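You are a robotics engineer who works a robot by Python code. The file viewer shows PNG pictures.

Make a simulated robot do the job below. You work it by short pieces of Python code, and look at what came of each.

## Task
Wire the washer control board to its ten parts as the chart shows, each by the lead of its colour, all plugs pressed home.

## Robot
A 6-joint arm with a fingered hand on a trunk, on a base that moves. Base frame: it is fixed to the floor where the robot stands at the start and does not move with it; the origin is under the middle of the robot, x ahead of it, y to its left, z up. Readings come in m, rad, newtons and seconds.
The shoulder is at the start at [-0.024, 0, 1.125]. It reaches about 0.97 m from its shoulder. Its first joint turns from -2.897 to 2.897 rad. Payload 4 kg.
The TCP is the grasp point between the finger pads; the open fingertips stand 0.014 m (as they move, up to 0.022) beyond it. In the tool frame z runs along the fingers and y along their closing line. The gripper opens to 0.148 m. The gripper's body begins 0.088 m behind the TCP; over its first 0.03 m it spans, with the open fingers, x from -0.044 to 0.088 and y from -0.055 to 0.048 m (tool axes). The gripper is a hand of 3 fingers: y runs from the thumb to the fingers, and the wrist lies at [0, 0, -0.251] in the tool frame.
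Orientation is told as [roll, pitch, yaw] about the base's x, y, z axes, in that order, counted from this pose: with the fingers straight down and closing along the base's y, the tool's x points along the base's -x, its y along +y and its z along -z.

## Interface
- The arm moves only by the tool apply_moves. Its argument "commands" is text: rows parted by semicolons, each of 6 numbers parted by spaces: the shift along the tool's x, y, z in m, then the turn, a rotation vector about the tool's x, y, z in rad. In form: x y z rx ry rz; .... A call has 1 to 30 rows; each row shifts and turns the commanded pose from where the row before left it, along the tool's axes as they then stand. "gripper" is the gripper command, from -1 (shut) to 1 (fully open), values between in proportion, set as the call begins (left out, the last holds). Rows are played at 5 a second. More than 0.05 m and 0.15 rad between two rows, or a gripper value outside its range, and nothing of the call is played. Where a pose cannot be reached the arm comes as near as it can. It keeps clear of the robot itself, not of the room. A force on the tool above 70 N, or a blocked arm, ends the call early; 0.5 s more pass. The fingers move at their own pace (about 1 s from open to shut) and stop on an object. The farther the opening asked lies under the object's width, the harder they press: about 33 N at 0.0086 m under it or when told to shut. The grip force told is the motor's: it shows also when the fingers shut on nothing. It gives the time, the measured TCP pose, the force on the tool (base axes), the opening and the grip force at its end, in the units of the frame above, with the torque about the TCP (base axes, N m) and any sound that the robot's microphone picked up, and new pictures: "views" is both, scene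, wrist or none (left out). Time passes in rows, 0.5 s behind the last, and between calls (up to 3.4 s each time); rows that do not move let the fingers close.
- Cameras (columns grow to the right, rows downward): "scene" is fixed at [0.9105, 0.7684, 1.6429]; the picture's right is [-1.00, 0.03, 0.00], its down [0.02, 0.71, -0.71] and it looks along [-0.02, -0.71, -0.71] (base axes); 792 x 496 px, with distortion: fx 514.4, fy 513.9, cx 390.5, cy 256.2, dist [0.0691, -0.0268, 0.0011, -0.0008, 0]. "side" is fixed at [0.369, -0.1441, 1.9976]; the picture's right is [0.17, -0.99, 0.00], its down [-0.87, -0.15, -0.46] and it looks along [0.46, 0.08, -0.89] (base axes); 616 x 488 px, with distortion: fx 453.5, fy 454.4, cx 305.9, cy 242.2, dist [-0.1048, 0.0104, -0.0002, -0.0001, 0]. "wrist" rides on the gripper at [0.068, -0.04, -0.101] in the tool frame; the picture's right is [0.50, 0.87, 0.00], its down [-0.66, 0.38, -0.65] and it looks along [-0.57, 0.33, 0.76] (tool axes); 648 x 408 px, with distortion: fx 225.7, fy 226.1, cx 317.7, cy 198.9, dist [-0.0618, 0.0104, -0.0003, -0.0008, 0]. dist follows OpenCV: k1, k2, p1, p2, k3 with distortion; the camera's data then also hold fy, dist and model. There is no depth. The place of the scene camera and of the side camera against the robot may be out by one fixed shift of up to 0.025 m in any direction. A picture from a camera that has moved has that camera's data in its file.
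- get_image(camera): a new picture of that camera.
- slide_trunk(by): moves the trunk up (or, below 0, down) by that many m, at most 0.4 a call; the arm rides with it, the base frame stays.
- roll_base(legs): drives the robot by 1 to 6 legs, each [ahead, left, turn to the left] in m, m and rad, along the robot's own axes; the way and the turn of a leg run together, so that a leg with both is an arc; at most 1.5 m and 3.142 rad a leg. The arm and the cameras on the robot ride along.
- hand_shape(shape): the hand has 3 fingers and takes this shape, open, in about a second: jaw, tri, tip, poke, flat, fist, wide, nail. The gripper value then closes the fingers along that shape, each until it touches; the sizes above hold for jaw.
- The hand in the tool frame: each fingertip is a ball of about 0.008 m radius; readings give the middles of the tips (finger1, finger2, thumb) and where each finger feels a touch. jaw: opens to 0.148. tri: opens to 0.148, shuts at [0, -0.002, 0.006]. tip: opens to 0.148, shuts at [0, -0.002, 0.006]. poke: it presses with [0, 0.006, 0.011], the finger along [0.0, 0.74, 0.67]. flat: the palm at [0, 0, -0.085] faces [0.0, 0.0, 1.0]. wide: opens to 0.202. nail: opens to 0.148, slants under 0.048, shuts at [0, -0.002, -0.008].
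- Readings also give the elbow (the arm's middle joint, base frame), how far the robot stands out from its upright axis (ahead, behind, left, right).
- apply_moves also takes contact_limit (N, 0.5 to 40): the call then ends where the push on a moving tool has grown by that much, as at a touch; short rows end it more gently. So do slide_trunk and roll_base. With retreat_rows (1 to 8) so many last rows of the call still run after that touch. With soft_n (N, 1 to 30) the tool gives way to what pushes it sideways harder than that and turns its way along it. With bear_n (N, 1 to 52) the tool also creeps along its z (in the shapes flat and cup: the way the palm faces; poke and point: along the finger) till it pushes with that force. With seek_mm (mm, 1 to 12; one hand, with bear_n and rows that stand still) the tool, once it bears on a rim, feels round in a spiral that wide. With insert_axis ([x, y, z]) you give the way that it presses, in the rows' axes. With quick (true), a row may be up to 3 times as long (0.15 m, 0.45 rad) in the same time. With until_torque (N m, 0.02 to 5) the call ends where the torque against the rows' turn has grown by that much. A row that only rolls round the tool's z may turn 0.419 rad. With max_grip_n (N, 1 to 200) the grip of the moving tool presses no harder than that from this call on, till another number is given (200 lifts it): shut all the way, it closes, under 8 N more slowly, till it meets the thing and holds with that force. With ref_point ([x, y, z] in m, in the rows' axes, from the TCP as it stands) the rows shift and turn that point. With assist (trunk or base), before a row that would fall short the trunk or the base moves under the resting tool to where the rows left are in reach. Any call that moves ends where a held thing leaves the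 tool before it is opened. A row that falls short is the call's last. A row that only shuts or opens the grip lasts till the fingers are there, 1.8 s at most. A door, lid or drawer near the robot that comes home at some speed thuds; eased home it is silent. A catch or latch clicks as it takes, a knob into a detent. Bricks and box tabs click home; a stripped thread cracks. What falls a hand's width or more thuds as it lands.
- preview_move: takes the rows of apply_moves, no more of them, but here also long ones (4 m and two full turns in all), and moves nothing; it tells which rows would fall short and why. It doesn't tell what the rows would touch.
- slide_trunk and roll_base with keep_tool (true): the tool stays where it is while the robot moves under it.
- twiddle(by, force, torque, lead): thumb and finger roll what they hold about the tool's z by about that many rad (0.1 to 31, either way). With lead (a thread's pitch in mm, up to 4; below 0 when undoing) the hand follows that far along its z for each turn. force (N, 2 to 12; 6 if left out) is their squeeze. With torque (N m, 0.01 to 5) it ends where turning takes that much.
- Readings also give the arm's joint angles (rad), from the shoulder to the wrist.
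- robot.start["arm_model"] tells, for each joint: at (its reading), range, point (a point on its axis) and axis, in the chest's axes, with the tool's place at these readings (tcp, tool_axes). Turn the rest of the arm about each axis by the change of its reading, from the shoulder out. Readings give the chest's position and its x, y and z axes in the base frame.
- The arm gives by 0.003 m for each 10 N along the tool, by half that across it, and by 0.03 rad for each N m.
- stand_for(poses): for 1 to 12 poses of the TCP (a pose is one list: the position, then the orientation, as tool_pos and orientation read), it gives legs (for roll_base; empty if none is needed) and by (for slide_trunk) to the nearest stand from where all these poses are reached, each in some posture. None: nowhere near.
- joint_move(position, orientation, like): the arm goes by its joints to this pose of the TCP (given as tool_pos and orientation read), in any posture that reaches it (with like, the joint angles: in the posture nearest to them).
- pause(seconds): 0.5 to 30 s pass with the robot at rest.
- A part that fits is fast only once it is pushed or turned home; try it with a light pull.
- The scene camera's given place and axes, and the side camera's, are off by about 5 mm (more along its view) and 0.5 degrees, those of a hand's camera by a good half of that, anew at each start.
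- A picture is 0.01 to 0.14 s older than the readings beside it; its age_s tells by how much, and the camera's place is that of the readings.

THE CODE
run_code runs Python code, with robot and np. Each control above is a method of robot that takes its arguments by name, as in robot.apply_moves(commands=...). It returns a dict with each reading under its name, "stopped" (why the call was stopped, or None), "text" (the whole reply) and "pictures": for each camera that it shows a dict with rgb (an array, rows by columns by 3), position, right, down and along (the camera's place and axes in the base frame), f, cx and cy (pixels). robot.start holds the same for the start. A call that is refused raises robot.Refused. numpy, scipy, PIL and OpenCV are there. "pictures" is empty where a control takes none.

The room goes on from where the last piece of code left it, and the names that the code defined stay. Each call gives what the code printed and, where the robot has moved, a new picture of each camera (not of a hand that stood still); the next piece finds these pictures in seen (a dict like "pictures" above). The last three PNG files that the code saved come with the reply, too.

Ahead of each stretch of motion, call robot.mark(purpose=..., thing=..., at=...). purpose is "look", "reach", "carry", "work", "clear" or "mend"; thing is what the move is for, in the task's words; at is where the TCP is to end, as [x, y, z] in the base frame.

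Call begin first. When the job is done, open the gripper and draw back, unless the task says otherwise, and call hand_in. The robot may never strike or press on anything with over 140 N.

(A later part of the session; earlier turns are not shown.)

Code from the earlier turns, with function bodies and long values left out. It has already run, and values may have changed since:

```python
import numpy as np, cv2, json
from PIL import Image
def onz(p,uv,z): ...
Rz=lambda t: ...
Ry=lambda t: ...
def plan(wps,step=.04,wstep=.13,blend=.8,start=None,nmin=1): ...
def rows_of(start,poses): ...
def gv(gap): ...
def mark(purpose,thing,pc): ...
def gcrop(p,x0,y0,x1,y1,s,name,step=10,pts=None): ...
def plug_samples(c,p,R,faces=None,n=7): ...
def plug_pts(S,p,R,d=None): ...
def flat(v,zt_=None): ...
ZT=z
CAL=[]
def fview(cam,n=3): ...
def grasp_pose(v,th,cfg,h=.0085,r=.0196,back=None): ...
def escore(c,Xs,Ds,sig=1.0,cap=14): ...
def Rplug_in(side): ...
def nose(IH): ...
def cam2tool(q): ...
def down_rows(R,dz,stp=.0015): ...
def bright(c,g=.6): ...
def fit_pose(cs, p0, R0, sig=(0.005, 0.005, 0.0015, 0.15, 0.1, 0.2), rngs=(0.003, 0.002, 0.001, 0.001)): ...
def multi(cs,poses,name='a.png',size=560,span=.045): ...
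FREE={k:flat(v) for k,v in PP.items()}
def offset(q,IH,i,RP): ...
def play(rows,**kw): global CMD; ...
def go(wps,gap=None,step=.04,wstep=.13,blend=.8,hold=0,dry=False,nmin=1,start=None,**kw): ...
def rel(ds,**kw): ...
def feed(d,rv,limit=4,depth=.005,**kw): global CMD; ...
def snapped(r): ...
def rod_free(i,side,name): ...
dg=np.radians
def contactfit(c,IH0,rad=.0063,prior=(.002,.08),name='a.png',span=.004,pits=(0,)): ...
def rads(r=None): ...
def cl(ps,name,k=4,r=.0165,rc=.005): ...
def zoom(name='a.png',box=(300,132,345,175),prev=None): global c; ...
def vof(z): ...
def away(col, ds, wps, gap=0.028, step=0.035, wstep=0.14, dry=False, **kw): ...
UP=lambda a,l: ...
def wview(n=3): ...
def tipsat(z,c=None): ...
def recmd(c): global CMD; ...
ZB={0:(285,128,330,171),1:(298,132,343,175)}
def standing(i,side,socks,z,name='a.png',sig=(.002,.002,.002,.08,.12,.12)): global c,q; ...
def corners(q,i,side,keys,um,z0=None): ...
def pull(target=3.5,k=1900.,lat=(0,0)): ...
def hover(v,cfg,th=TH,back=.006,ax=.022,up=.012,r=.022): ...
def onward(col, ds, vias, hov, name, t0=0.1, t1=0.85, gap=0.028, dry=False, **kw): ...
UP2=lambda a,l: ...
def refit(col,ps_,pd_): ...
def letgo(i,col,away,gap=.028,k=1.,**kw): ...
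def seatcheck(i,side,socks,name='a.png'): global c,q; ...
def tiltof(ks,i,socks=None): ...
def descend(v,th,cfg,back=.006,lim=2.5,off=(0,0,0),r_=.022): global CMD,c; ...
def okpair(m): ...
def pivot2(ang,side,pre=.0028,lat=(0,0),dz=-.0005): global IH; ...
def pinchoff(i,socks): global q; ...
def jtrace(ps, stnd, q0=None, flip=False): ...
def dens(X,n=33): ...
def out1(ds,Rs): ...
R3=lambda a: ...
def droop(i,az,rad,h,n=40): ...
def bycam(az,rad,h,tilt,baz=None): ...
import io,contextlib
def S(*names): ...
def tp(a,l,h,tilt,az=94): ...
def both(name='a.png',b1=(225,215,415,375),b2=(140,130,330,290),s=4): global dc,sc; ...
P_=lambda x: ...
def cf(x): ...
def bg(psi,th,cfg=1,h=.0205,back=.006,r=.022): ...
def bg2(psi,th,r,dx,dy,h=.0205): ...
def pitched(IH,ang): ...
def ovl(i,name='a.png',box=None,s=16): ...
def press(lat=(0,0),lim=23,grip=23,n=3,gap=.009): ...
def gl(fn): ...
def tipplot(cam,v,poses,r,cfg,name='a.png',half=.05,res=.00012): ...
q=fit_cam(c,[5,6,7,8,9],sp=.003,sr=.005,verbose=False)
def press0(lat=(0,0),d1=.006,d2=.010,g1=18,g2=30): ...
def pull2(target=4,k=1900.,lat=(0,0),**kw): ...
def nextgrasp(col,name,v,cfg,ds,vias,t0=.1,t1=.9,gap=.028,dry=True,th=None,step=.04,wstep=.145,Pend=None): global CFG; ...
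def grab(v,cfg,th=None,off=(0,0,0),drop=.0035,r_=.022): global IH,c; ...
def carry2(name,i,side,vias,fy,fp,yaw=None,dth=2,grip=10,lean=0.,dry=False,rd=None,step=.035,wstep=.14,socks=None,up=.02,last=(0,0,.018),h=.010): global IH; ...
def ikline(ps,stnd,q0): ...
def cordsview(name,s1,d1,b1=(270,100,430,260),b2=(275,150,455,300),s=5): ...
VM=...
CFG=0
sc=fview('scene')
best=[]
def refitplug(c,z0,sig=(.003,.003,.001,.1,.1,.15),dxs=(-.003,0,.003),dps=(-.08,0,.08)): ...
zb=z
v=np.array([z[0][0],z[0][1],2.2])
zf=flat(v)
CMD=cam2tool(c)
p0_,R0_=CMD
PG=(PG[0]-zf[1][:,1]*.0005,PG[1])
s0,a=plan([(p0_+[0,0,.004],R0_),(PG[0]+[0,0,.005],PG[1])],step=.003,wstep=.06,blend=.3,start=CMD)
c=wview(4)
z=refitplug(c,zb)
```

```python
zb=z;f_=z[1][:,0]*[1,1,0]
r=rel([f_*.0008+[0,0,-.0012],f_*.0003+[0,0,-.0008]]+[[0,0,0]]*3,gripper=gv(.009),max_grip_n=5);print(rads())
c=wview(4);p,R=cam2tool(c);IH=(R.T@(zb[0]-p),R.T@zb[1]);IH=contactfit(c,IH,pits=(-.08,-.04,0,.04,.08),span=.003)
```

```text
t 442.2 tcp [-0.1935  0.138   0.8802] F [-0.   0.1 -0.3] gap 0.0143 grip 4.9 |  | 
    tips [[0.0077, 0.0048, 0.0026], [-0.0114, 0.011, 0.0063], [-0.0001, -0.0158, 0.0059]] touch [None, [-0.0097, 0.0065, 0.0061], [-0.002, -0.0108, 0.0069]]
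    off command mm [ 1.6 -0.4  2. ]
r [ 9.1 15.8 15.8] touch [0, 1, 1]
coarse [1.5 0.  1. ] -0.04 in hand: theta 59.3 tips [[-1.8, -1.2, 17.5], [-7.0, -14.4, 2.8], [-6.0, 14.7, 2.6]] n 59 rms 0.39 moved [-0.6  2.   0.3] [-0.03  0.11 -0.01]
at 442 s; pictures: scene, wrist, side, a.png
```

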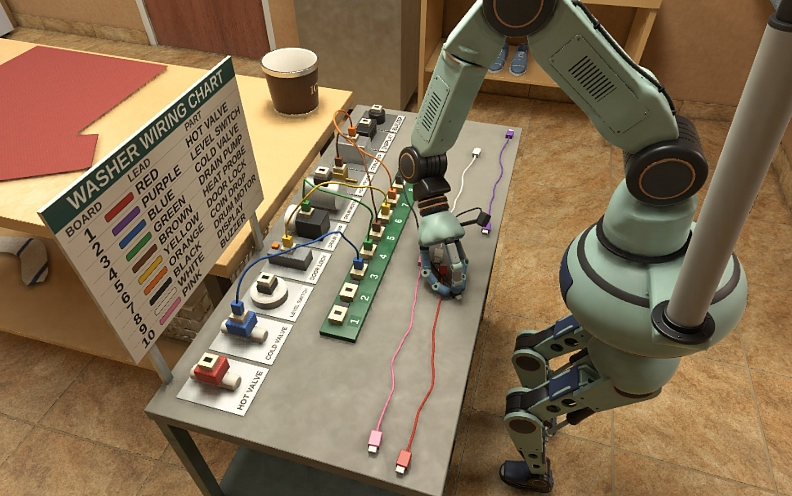

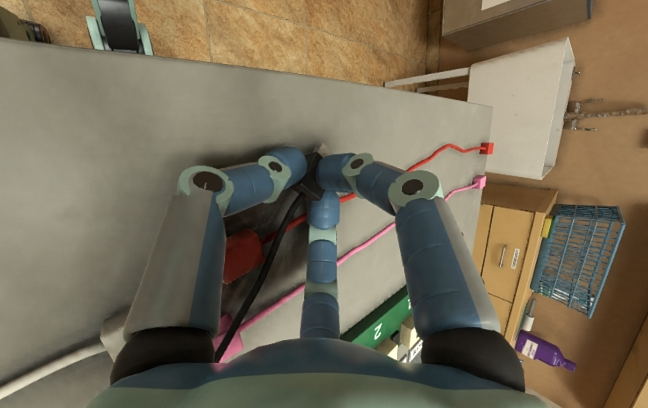

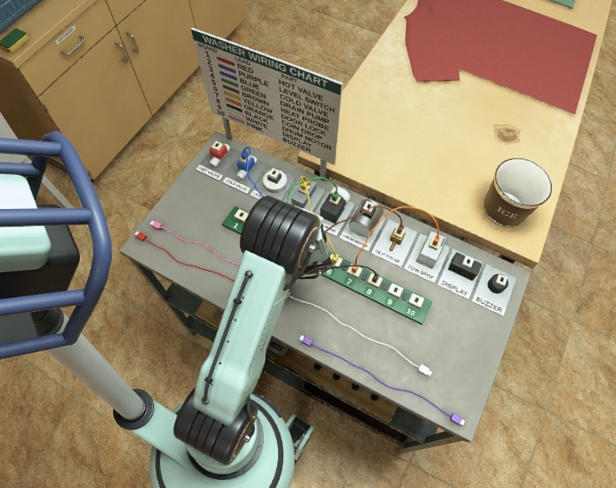

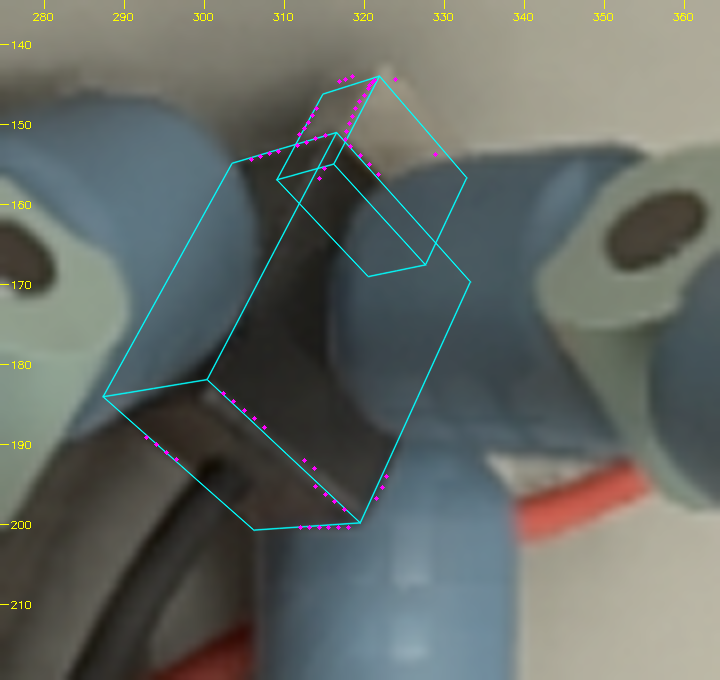

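```python
FREE['blackL']=zb;rd=rod_free(7,-1,'blackL')
ps=carry2('blackL',15,1,**VM,dth=2,grip=10,lean=.035,dry=True,rd=rd,h=.012)
d,rv=carry2('blackL',15,1,**VM,dth=2,grip=10,lean=.035,socks=[15,14,16],h=.012)
```

```text
tw0 0.41
20 rows margin 0.29 reach 0.656 jump 0.15
[((20.3, 18, 32), 'cord brown'), ((21.8, 18, 42), 'cord yellow'), ((25.4, 18, 0), 'sock15'), ((27.3, 18, 9), 'cord green'), ((29.6, 18, 47), 'chart')]
hand-cord mm [15 19 18 19 26 27 27 28 29 31 32 32 32 31 31 31] twist -1.77
[[0.001, -0.152, 0.08], [0.008, -0.16, 0.127], [0.023, -0.162, 0.172], [0.048, -0.152, 0.211], [0.081, -0.127, 0.234], [0.115, -0.094, 0.233], [0.14, -0.065, 0.205], [0.151, -0.051, 0.161]]
20 rows margin 0.29 reach 0.656 jump 0.15
[((20.3, 18, 32), 'cord brown'), ((21.8, 18, 42), 'cord yellow'), ((25.4, 18, 0), 'sock15'), ((27.3, 18, 9), 'cord green'), ((29.6, 18, 47), 'chart')]
t 446.7 tcp [ 0.1526 -0.0386  1.0006] F [ 0.1  0.1 -0.6] gap 0.0142 grip 10.0 |  | 
    tips [[0.0051, 0.0023, 0.0022], [-0.0104, 0.0114, 0.0053], [-0.0002, -0.0154, 0.0062]] touch [[-0.0005, 0.0028, 0.0079], [-0.0086, 0.0062, 0.0052], [-0.0025, -0.0106, 0.006]]
    off command mm [ 0.7  0.4 -1.9]
coarse [-1.  0.  1.] 0.04 in hand: theta 63.4 tips [[-4.3, -0.8, 14.5], [-6.6, -14.5, 2.7], [-5.7, 14.2, 3.1]] n 88 rms 0.26 moved [-0.2 -0.2  0.8] [-0.07 -0.   -0.03]
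socket fit mm [-0.4 -0.1  0.9] n 80 rms 0.54
nose - slot mm [ 0.6 -0.  12. ] plug rot [-0.043 -0.026  0.071]
at 447 s; pictures: scene, wrist, side, a.png
```

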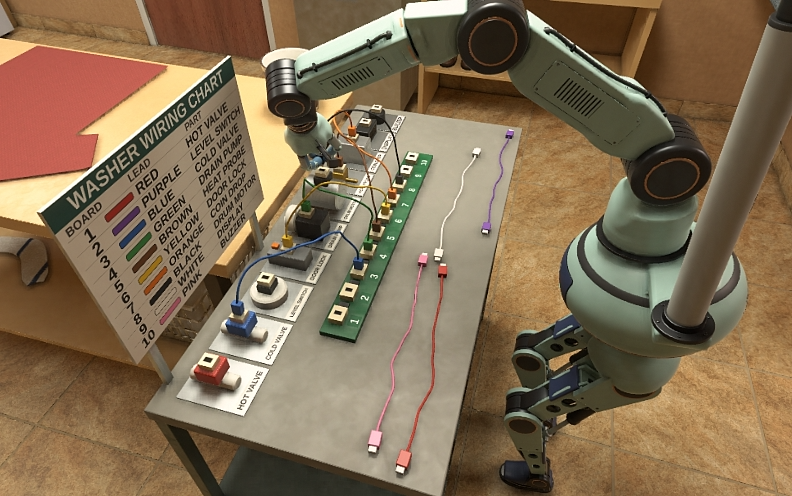

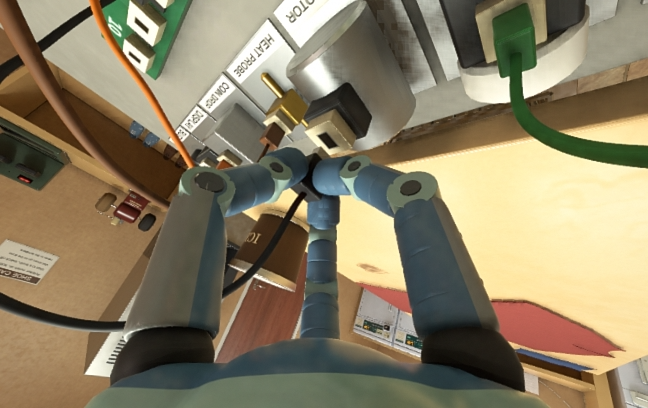

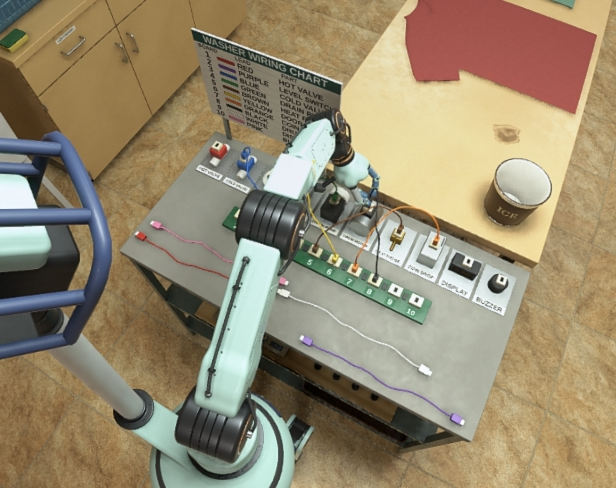

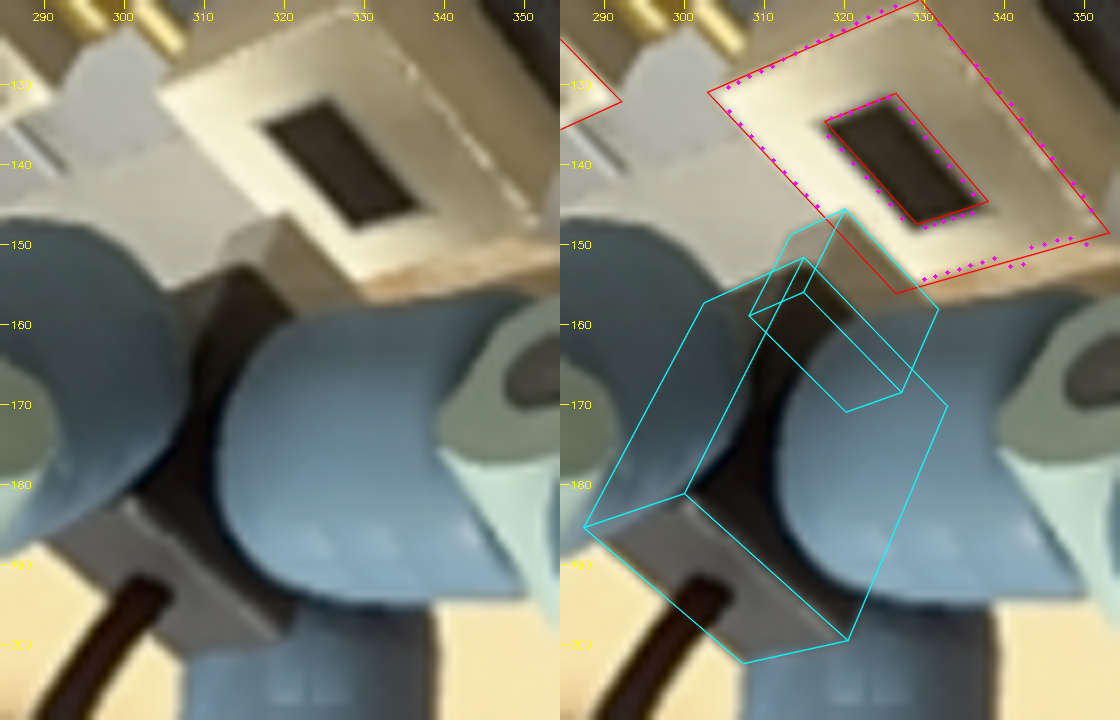

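```python
RP=Rplug_in(1);d,rv=offset(q,IH,15,RP)
mark('work','black plug into the drum motor',CMD[0]-[0,0,.02]);r=feed(d+[0,.0004,0],rv*[.7,.5,.7],limit=4,depth=.006);zoom(box=ZB[CFG]);print(rads());m_=pinchoff(15,[15,14,16]);offset(q,IH,15,RP)
```

```text
nose - slot mm [ 0.6 -0.  12. ] plug rot [-0.042 -0.061  0.072]
t 449.3 tcp [ 0.154  -0.0384  0.9886] F [0.4 0.4 1.8] gap 0.0142 grip 10.5 | stopped in row 9: the force on the tool changed by as much as was aske | 
    tips [[0.0041, 0.002, 0.0009], [-0.0103, 0.0082, 0.0045], [-0.0004, -0.0132, 0.0044]] touch [[-0.0004, -0.0007, 0.0037], [-0.0091, 0.0038, 0.0051], [-0.0008, -0.0117, 0.0052]]
    off command mm [0. 0. 0.]
r [ 4.6 13.2 13.2] touch [1, 1, 1]
socket fit mm [-0.5 -0.1  0.1] n 36 rms 0.38
pinch - slot mm [ 0.2  4.3 26.7] hand tilt 27.3
nose - slot mm [ 1.6  0.7 -1.7] plug rot [-0.01  -0.035  0.022]
at 449 s; pictures: scene, wrist, side, a.png
```

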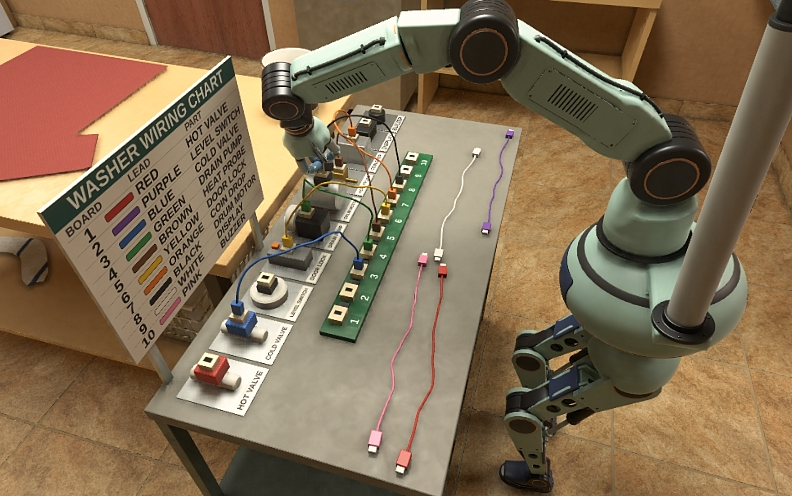

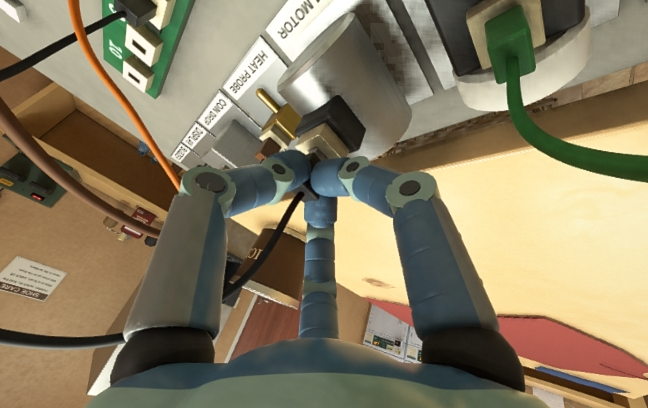

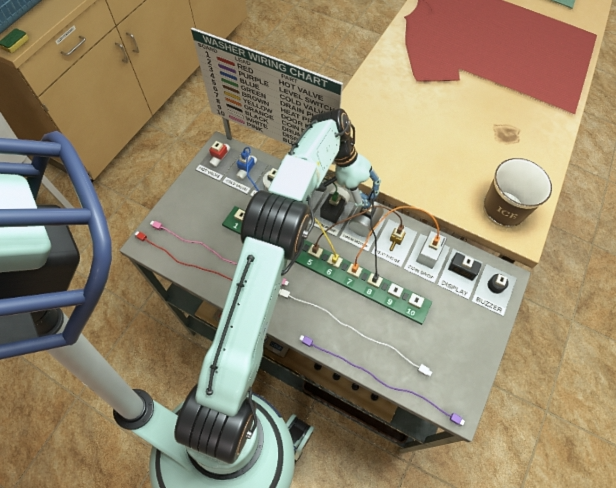

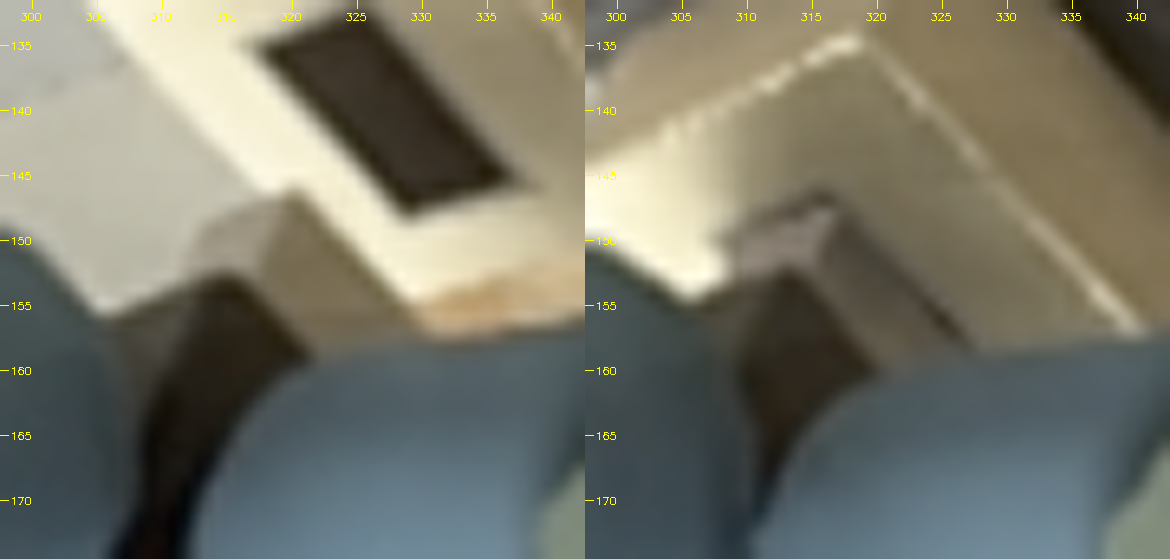

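```python
cprev=CAL[-3] if False else None
IH2=contactfit(c,IH,pits=(-.08,-.04,0,.04,.08),span=.002,name='a.png');offset(q,IH2,15,RP)
Image.fromarray(gcrop(dict(c,rgb=bright(c,.6)),265,125,375,235,8,None,10)).save('b.png')
```

```text
coarse [ 0.5  0.  -1.5] 0.04 in hand: theta 66.6 tips [[-6.2, -0.8, 14.9], [-7.6, -12.3, 3.7], [-6.6, 11.2, 4.0]] n 73 rms 0.40 moved [ 0.8 -0.5 -1.2] [0.08 0.02 0.02]
nose - slot mm [-0.  -1.3 -1.1] plug rot [-0.064 -0.021 -0.062]
at 449 s; pictures: a.png, b.png
```

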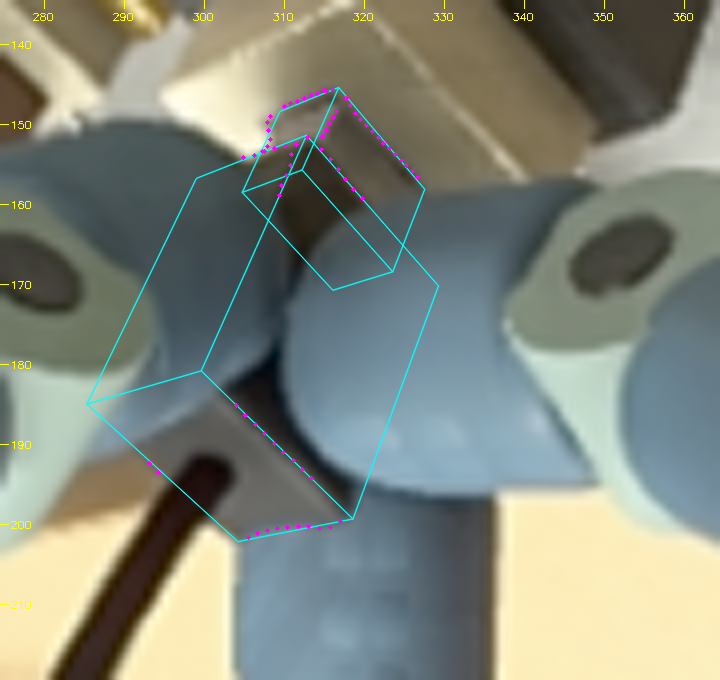

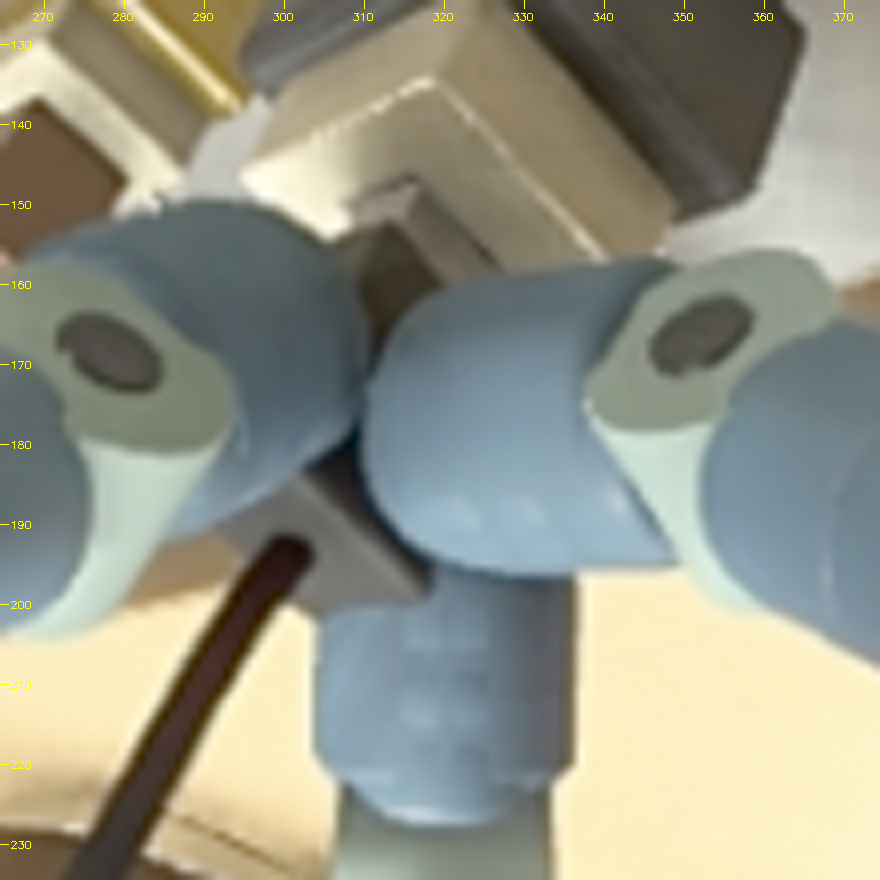

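```python
r=rel([[0,-.001,-.003],[0,0,-.003]],gripper=gv(.009),max_grip_n=14);print(rads());zoom(box=ZB[CFG]);m_=pinchoff(15,[15,14,16])
```

```text
t 450.2 tcp [ 0.154  -0.0397  0.9869] F [ 0.4  2.5 10.5] gap 0.0152 grip 14.4 |  | 
    tips [[0.004, 0.0017, 0.0], [-0.0103, 0.0082, 0.0045], [-0.0001, -0.0134, 0.0036]] touch [[-0.0012, 0.0042, 0.008], [-0.009, 0.005, 0.0061], [-0.0007, -0.012, 0.0059]]
    off command mm [ 0.  -0.3  4.3]
r [ 4.3 13.2 13.4] touch [1, 1, 1]
socket fit mm [-0.4 -0.4  0.1] n 43 rms 0.49
pinch - slot mm [ 0.3  4.1 25.5] hand tilt 27.3
at 450 s; pictures: scene, wrist, side, a.png
```

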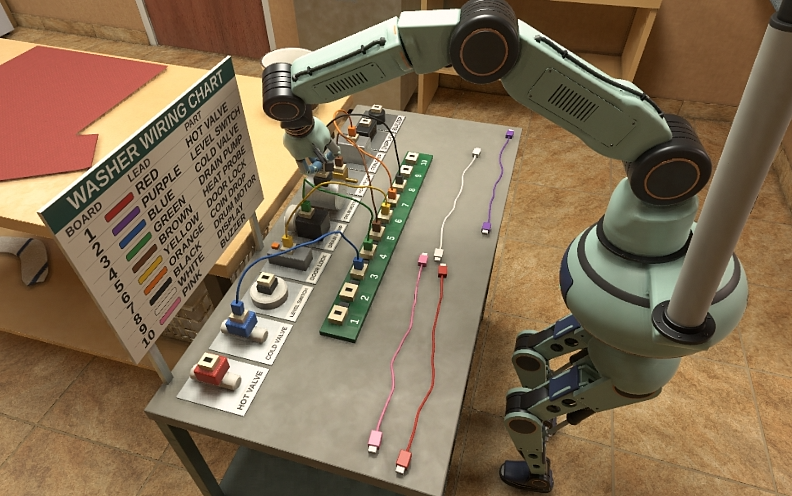

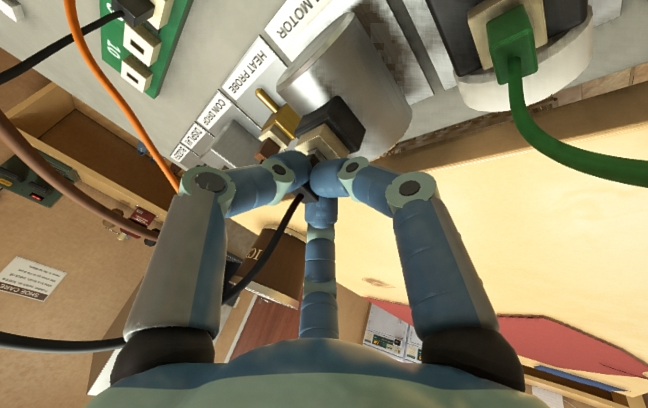

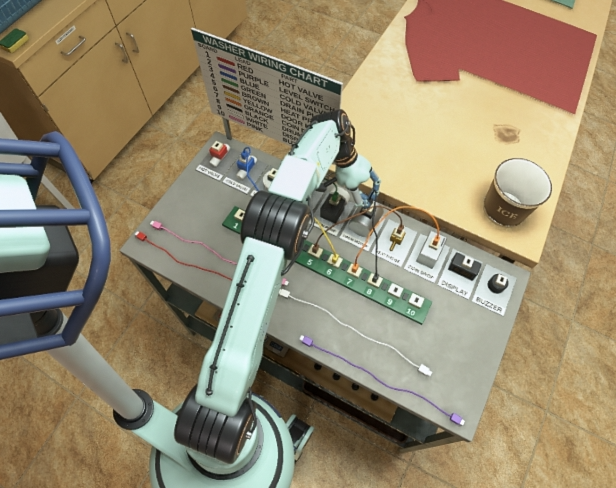

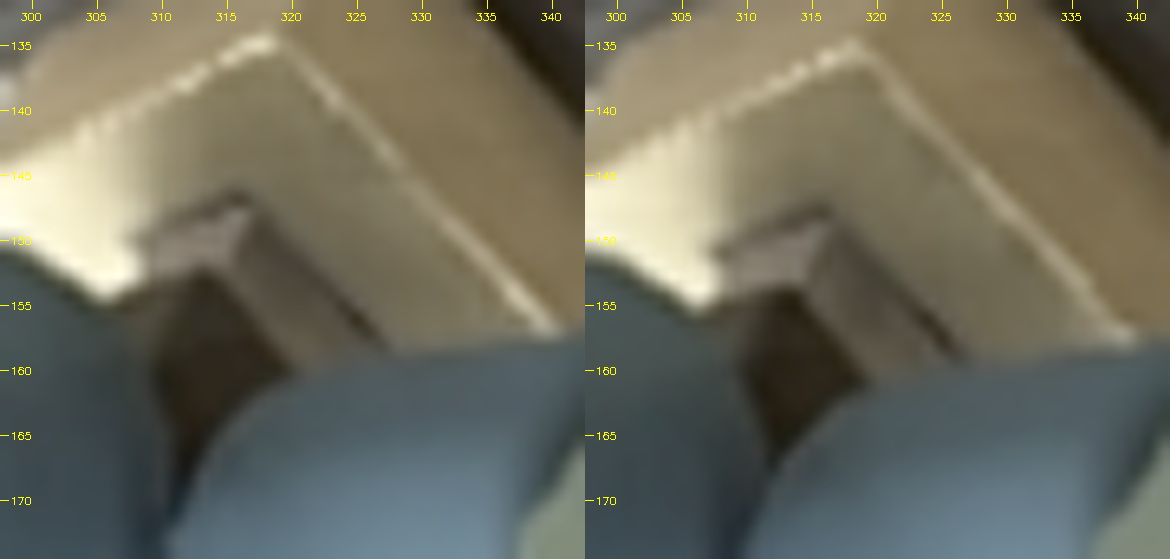

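```python
r=rel([[0,.0005,.003],[0,0,.0028],[0,0,0]],gripper=gv(.009),max_grip_n=10);print(rads());zoom(box=ZB[CFG]);m_=pinchoff(15,[15,14,16]);IH2=contactfit(c,IH2,pits=(-.04,0,.04),span=.001,name=None);offset(q,IH2,15,RP);IHs=IH;IH=IH2;ovl(15,'b.png',(298,138,338,170),20);IH=IHs
```

```text
t 451.3 tcp [ 0.1541 -0.0412  0.9881] F [-1.1  1.5  1.9] gap 0.0143 grip 10.3 |  | 
    tips [[0.005, 0.0022, 0.0013], [-0.0097, 0.0089, 0.0048], [0.0004, -0.0132, 0.0048]] touch [[-0.0006, 0.0023, 0.0079], [-0.0078, 0.0059, 0.0042], [-0.0016, -0.0111, 0.0048]]
    off command mm [ 0.1 -2.3 -0.3]
r [ 5.5 13.2 13.2] touch [1, 1, 1]
socket fit mm [-1.  -0.5 -0. ] n 44 rms 0.57
pinch - slot mm [ 0.4  3.1 25.3] hand tilt 27.2
coarse [0. 0. 0.] -0.04 in hand: theta 64.3 tips [[-4.9, -0.5, 15.2], [-6.9, -12.6, 4.1], [-5.7, 11.7, 4.2]] n 76 rms 0.34 moved [ 0.1  0.2 -0.3] [0. 0. 0.]
nose - slot mm [ 0.2 -1.7 -1.8] plug rot [-0.023 -0.022 -0.066]
px per mm a,l,z [[1.0, 1.01], [1.09, -0.43], [-0.5, 1.13]]
at 451 s; pictures: scene, wrist, side, a.png, b.png
```

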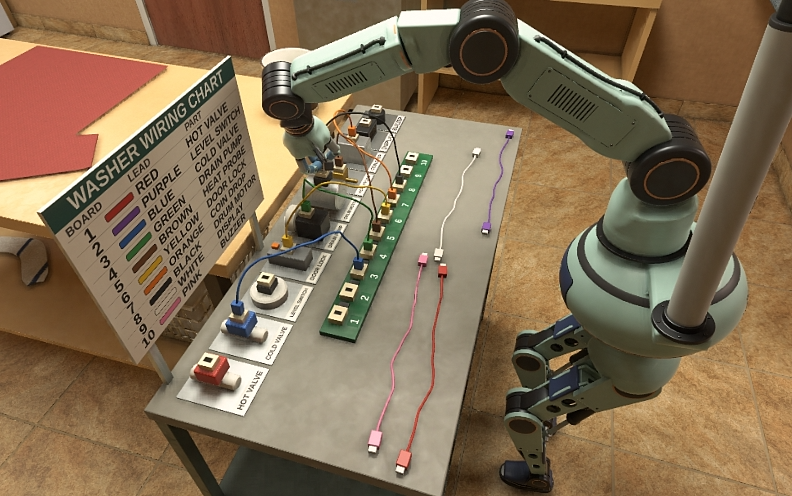

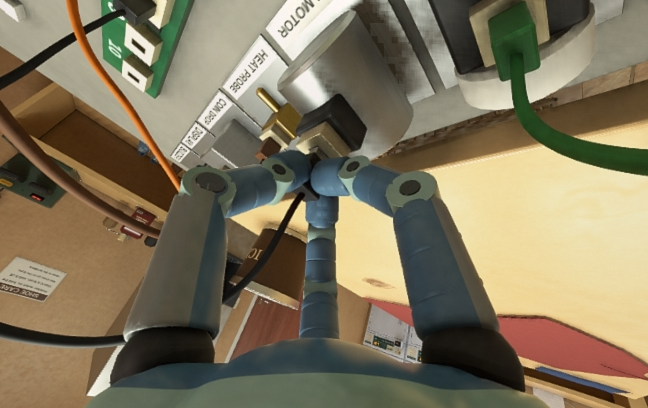

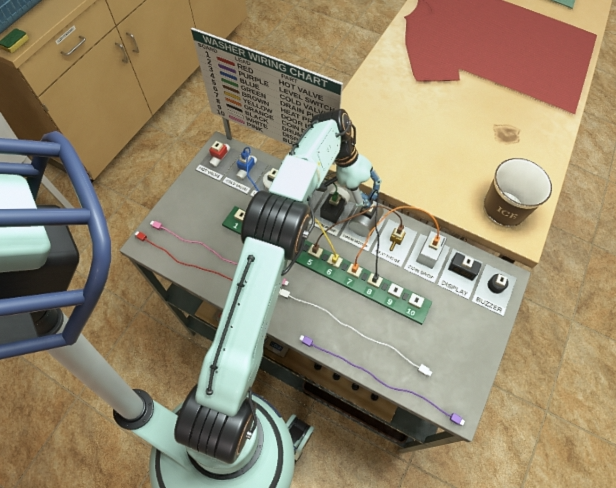

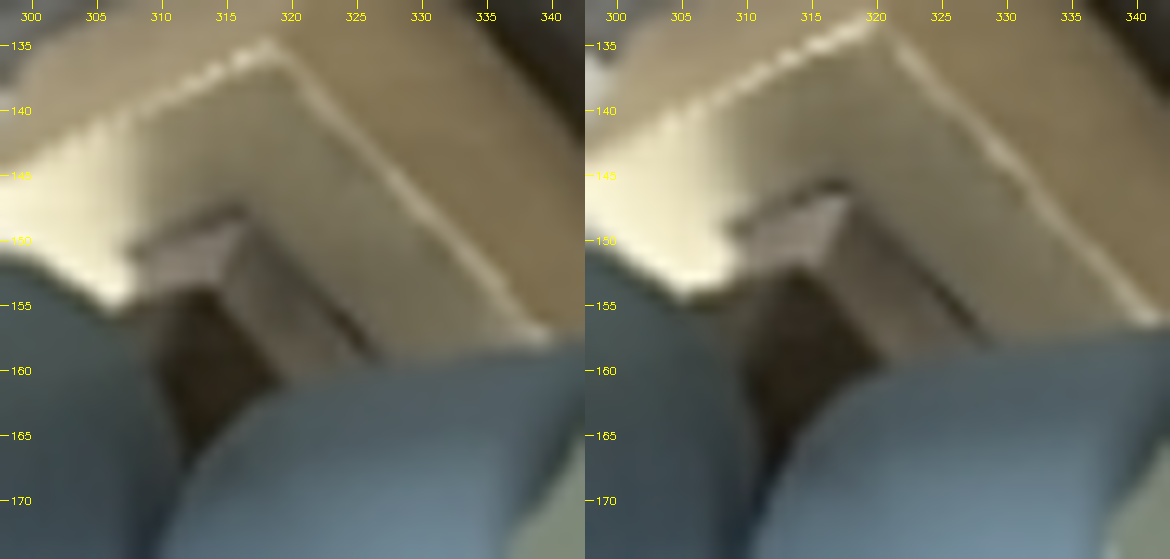

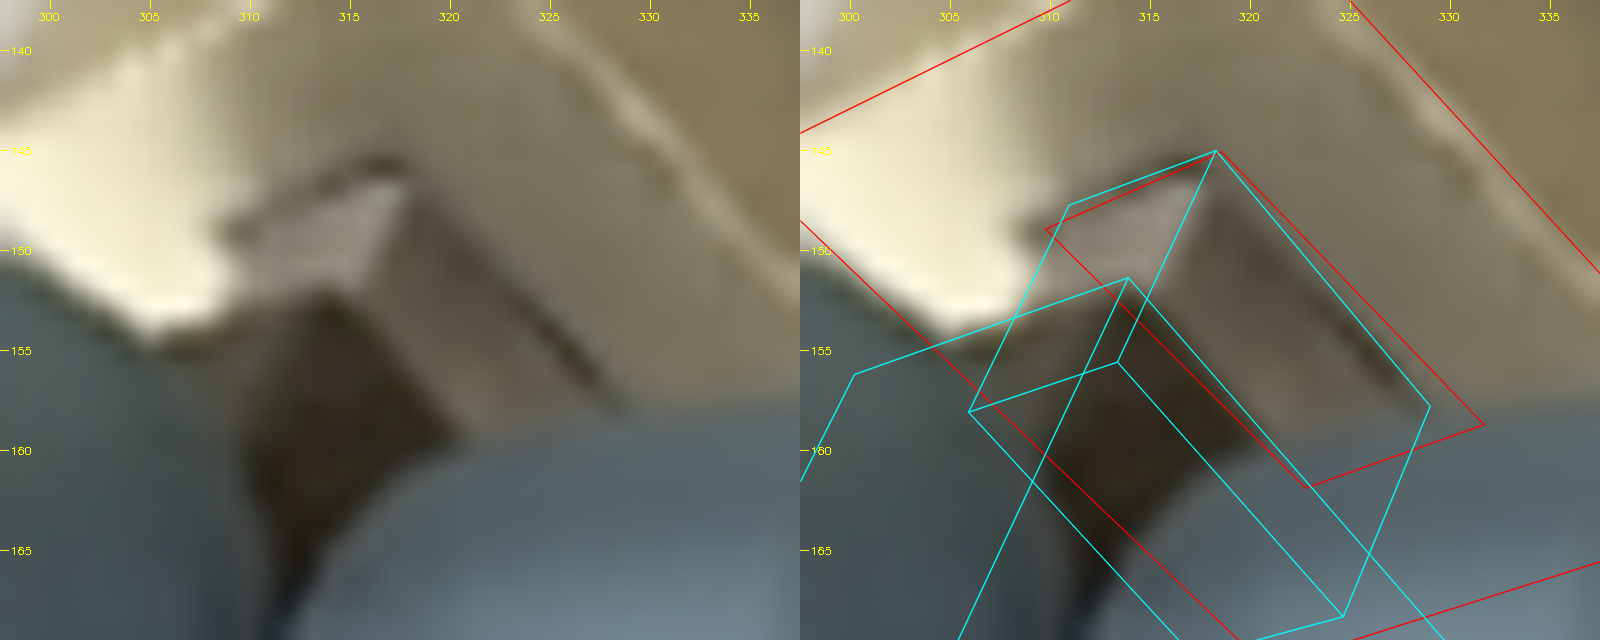

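```python
def nudge(dxyz,yaw=0.,n=1,hold=1,**kw):
    p,R=CMD;pv=p+R@nose(IH);ps=[]
    for t in np.linspace(0,1,n+1)[1:]:
        Q=Rz(yaw*t);ps.append((pv+np.array(dxyz)*t+Q@(p-pv),Q@R))
    return play(rows_of(CMD,ps)+[np.zeros(6)]*hold,**kw)
IH=IH2;r=nudge([.0002,.0003,.002],.045,n=2);zoom(box=ZB[CFG]);m_=pinchoff(15,[15,14,16]);ovl(15,'b.png',(298,138,338,170),20)
```

```text
t 452.2 tcp [ 0.1541 -0.0392  0.9905] F [ 0.2  0.2 -0.6] gap 0.0136 grip 6.9 |  | 
    tips [[0.0054, 0.002, 0.0018], [-0.0097, 0.0089, 0.0048], [-0.0001, -0.0145, 0.0053]] touch [[0.0004, 0.0014, 0.0058], [-0.0077, 0.0046, 0.0045], [-0.0013, -0.0104, 0.0053]]
    off command mm [ 0.4 -0.6  0.1]
socket fit mm [-1.  -0.9  0. ] n 46 rms 0.44
pinch - slot mm [-0.1  2.4 27.8] hand tilt 27.2
px per mm a,l,z [[0.93, 1.04], [1.13, -0.39], [-0.49, 1.12]]
at 452 s; pictures: scene, wrist, side, a.png, b.png
```

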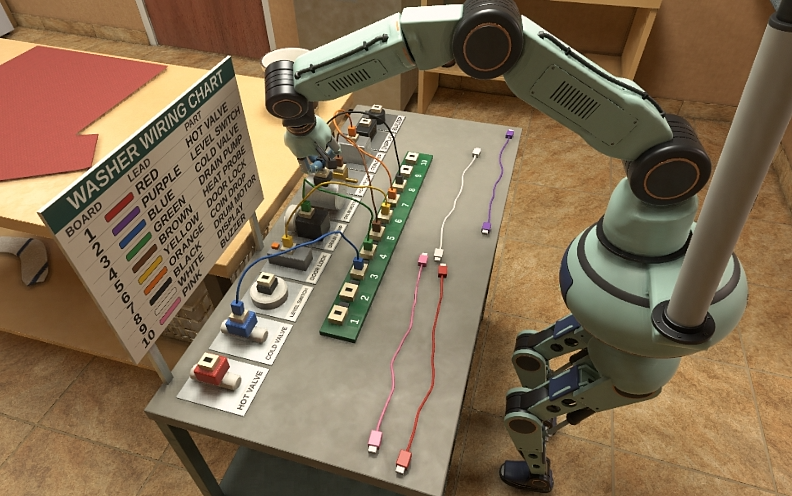

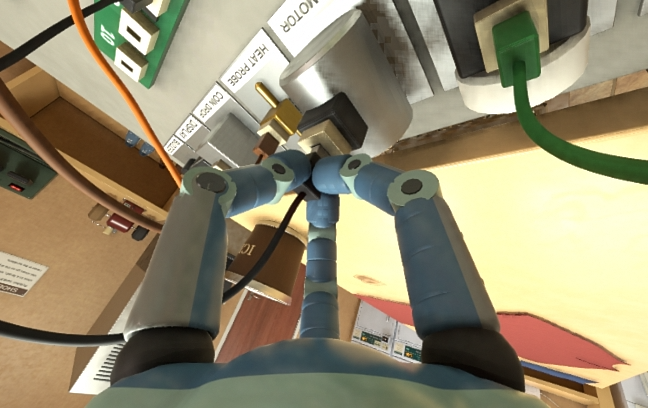

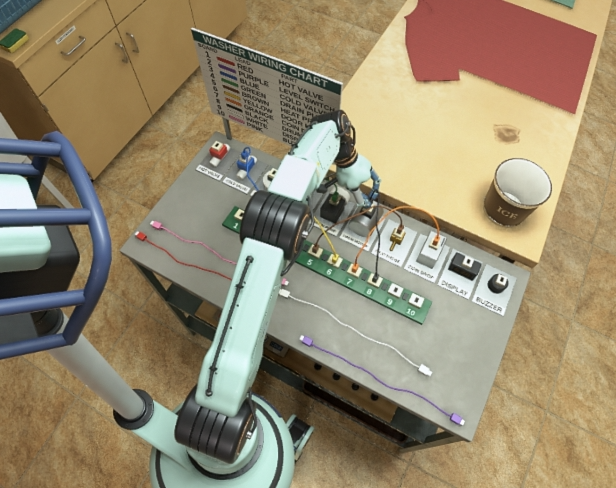

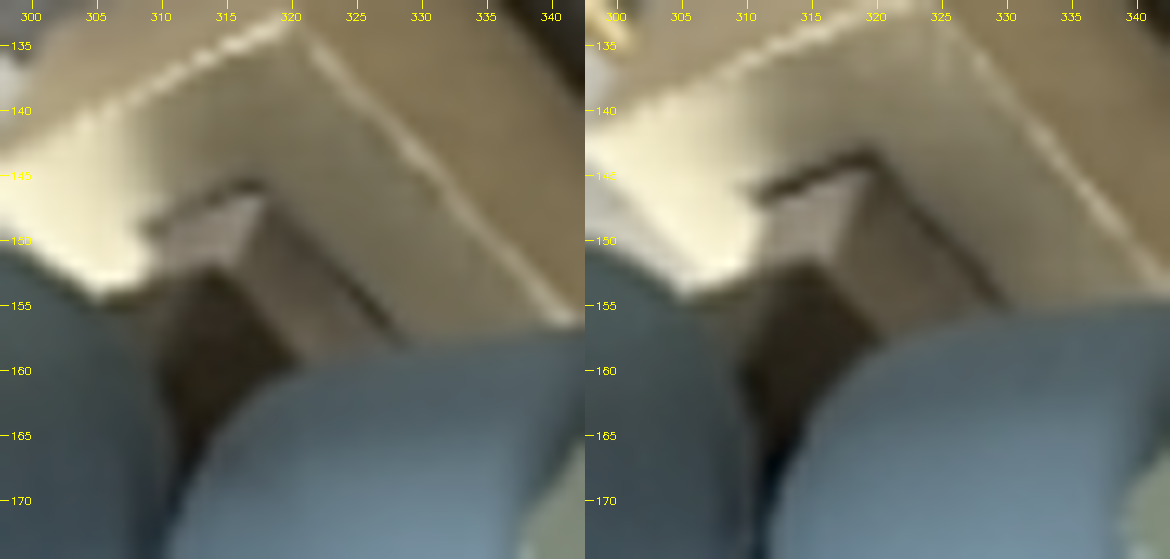

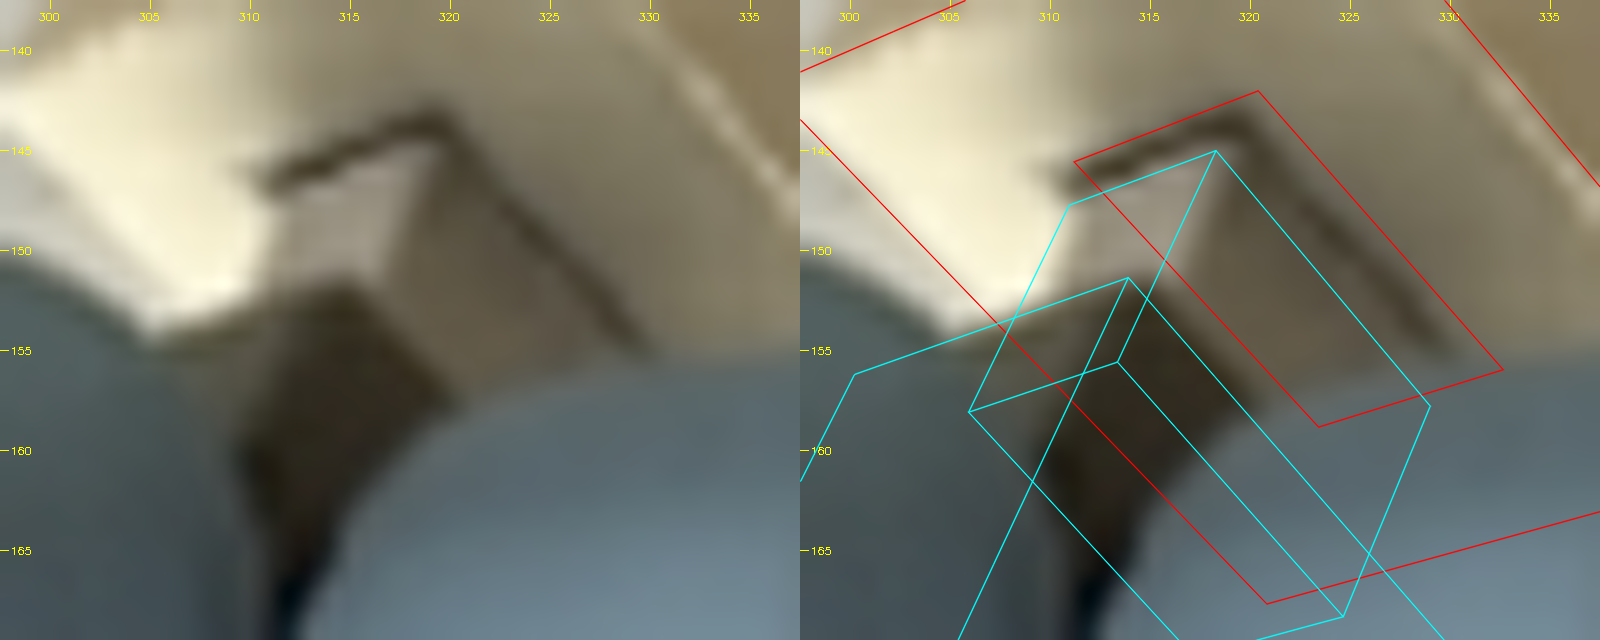

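```python
r=rel([[0,-.0002,-.0013]]+[[0,0,-.0015]]*5,contact_limit=4.5);zoom(box=ZB[CFG]);print(rads());m_=pinchoff(15,[15,14,16])
```

```text
t 453.7 tcp [ 0.1538 -0.0384  0.9878] F [0.9 1.1 1. ] gap 0.0141 grip 9.5 | stopped in row 5: the force on the tool changed by as much as was aske | 
    tips [[0.0052, 0.0017, 0.0011], [-0.009, 0.0086, 0.0049], [0.0006, -0.0134, 0.0046]] touch [[0.0, 0.0025, 0.0095], [-0.0084, 0.0059, 0.0052], [-0.0004, -0.0112, 0.0046]]
    off command mm [0. 0. 0.]
r [ 5.5 12.4 13.4] touch [1, 1, 1]
socket fit mm [-0.3 -0.7 -1. ] n 39 rms 0.44
pinch - slot mm [-0.3  4.5 24.2] hand tilt 27.6
at 454 s; pictures: scene, wrist, side, a.png
```

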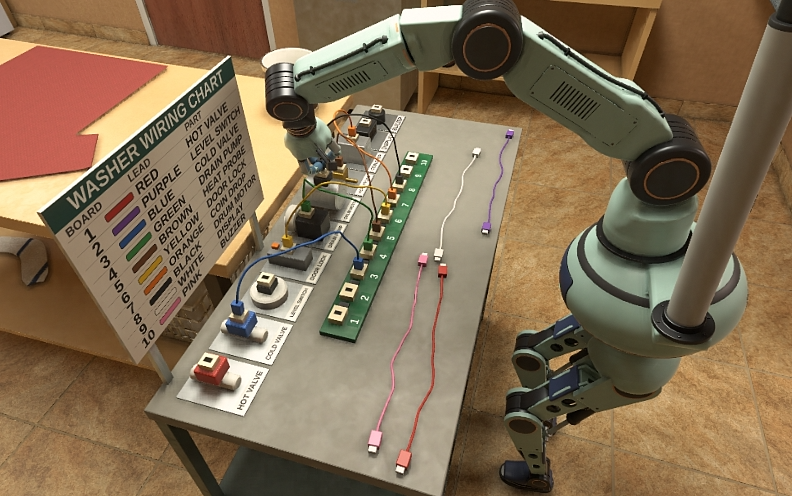

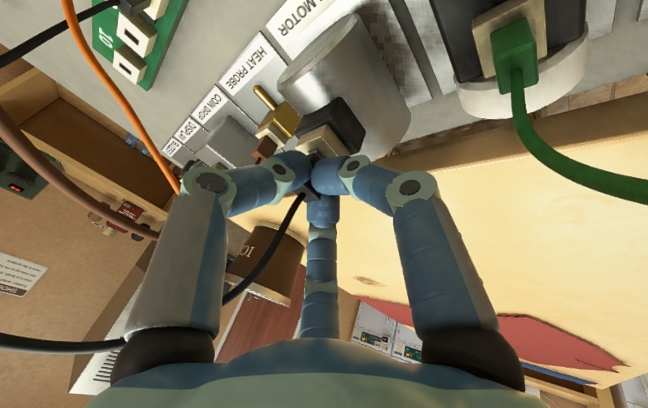

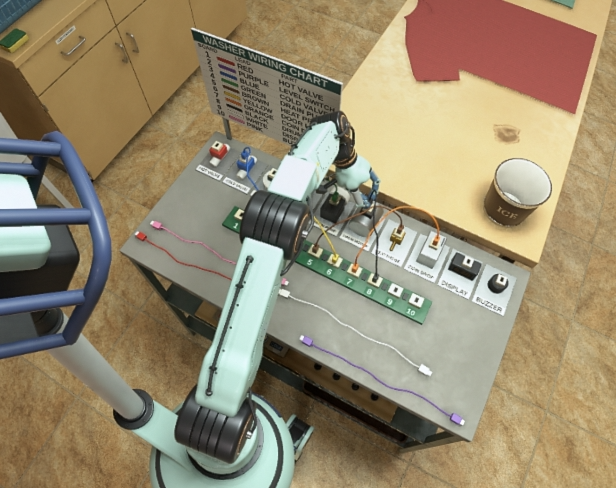

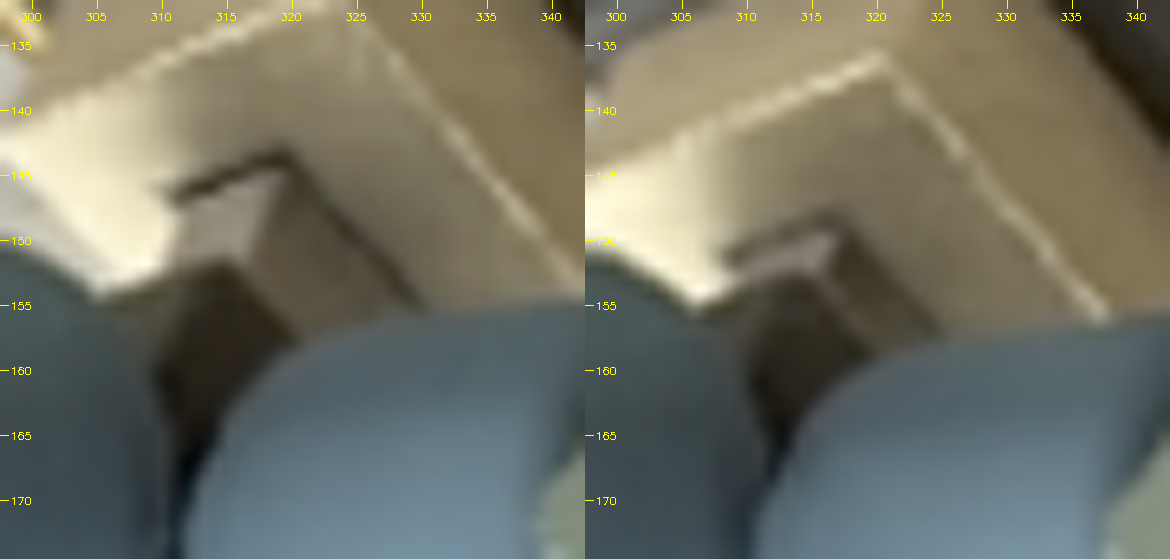

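```python
def press1(lat=(0,0),d1=.006,d2=.011,g1=15,g2=25):
    r=rel([[lat[0],lat[1],-d1/2],[0,0,-d1/2]],gripper=gv(.008),max_grip_n=g1);print('snap',snapped(r),rads())
    if snapped(r): return r
    r=rel([[0,0,-d2/3]]*3,contact_limit=17,gripper=gv(.006),max_grip_n=g2);print('snap',snapped(r),rads());return r
r=press1(lat=(0,-.0008));ok=snapped(r)
if ok: r=pull2(3.5,gripper=gv(.008),max_grip_n=14)
zoom(box=ZB[CFG]);m_=pinchoff(15,[15,14,16])
```

```text
t 454.5 tcp [ 0.1532 -0.0395  0.9853] F [-0.2  3.7  7.9] gap 0.0142 grip 15.4 |  | 
    tips [[0.0042, 0.0021, -0.0001], [-0.01, 0.0088, 0.0048], [0.0006, -0.0134, 0.0046]] touch [[-0.0015, 0.0044, 0.0083], [-0.0079, 0.0061, 0.005], [-0.0009, -0.0109, 0.0046]]
    off command mm [-0.6 -0.3  3.5]
snap False r [ 4.7 13.3 13.4] touch [1, 1, 1]
t 455.3 tcp [ 0.1525 -0.0389  0.9778] F [ 0.2  4.4 12.1] gap 0.0152 grip 25.1 |  | snap
    tips [[0.0019, 0.0019, -0.0017], [-0.0091, 0.0095, 0.0039], [0.0007, -0.0112, 0.0036]] touch [[-0.0029, 0.0044, 0.007], [-0.0068, 0.0071, 0.0049], [-0.0028, -0.0113, 0.0055]]
    heard: snap
    off command mm [-1.3  0.3  7. ]
snap True r [ 2.7 13.2 11.2] touch [1, 1, 1]
t 456.5 tcp [ 0.1534 -0.0392  0.9787] F [-0.4  4.   1.1] gap 0.0137 grip 14.2 |  | 
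    tips [[0.003, 0.0023, -0.0006], [-0.0092, 0.0098, 0.0052], [0.0005, -0.0121, 0.0047]] touch [[-0.0019, 0.0034, 0.0083], [-0.0069, 0.0056, 0.0039], [-0.0011, -0.0118, 0.0052]]
    off command mm [-0.3 -0.1 -0.3]
r [ 3.8 13.4 12.1] touch [1, 1, 1]
socket fit mm [-1.5 -0.1 -0.9] n 12 rms 0.29
pinch - slot mm [ 0.2  5.5 15.1] hand tilt 26.8
at 457 s; pictures: scene, wrist, side, a.png
```

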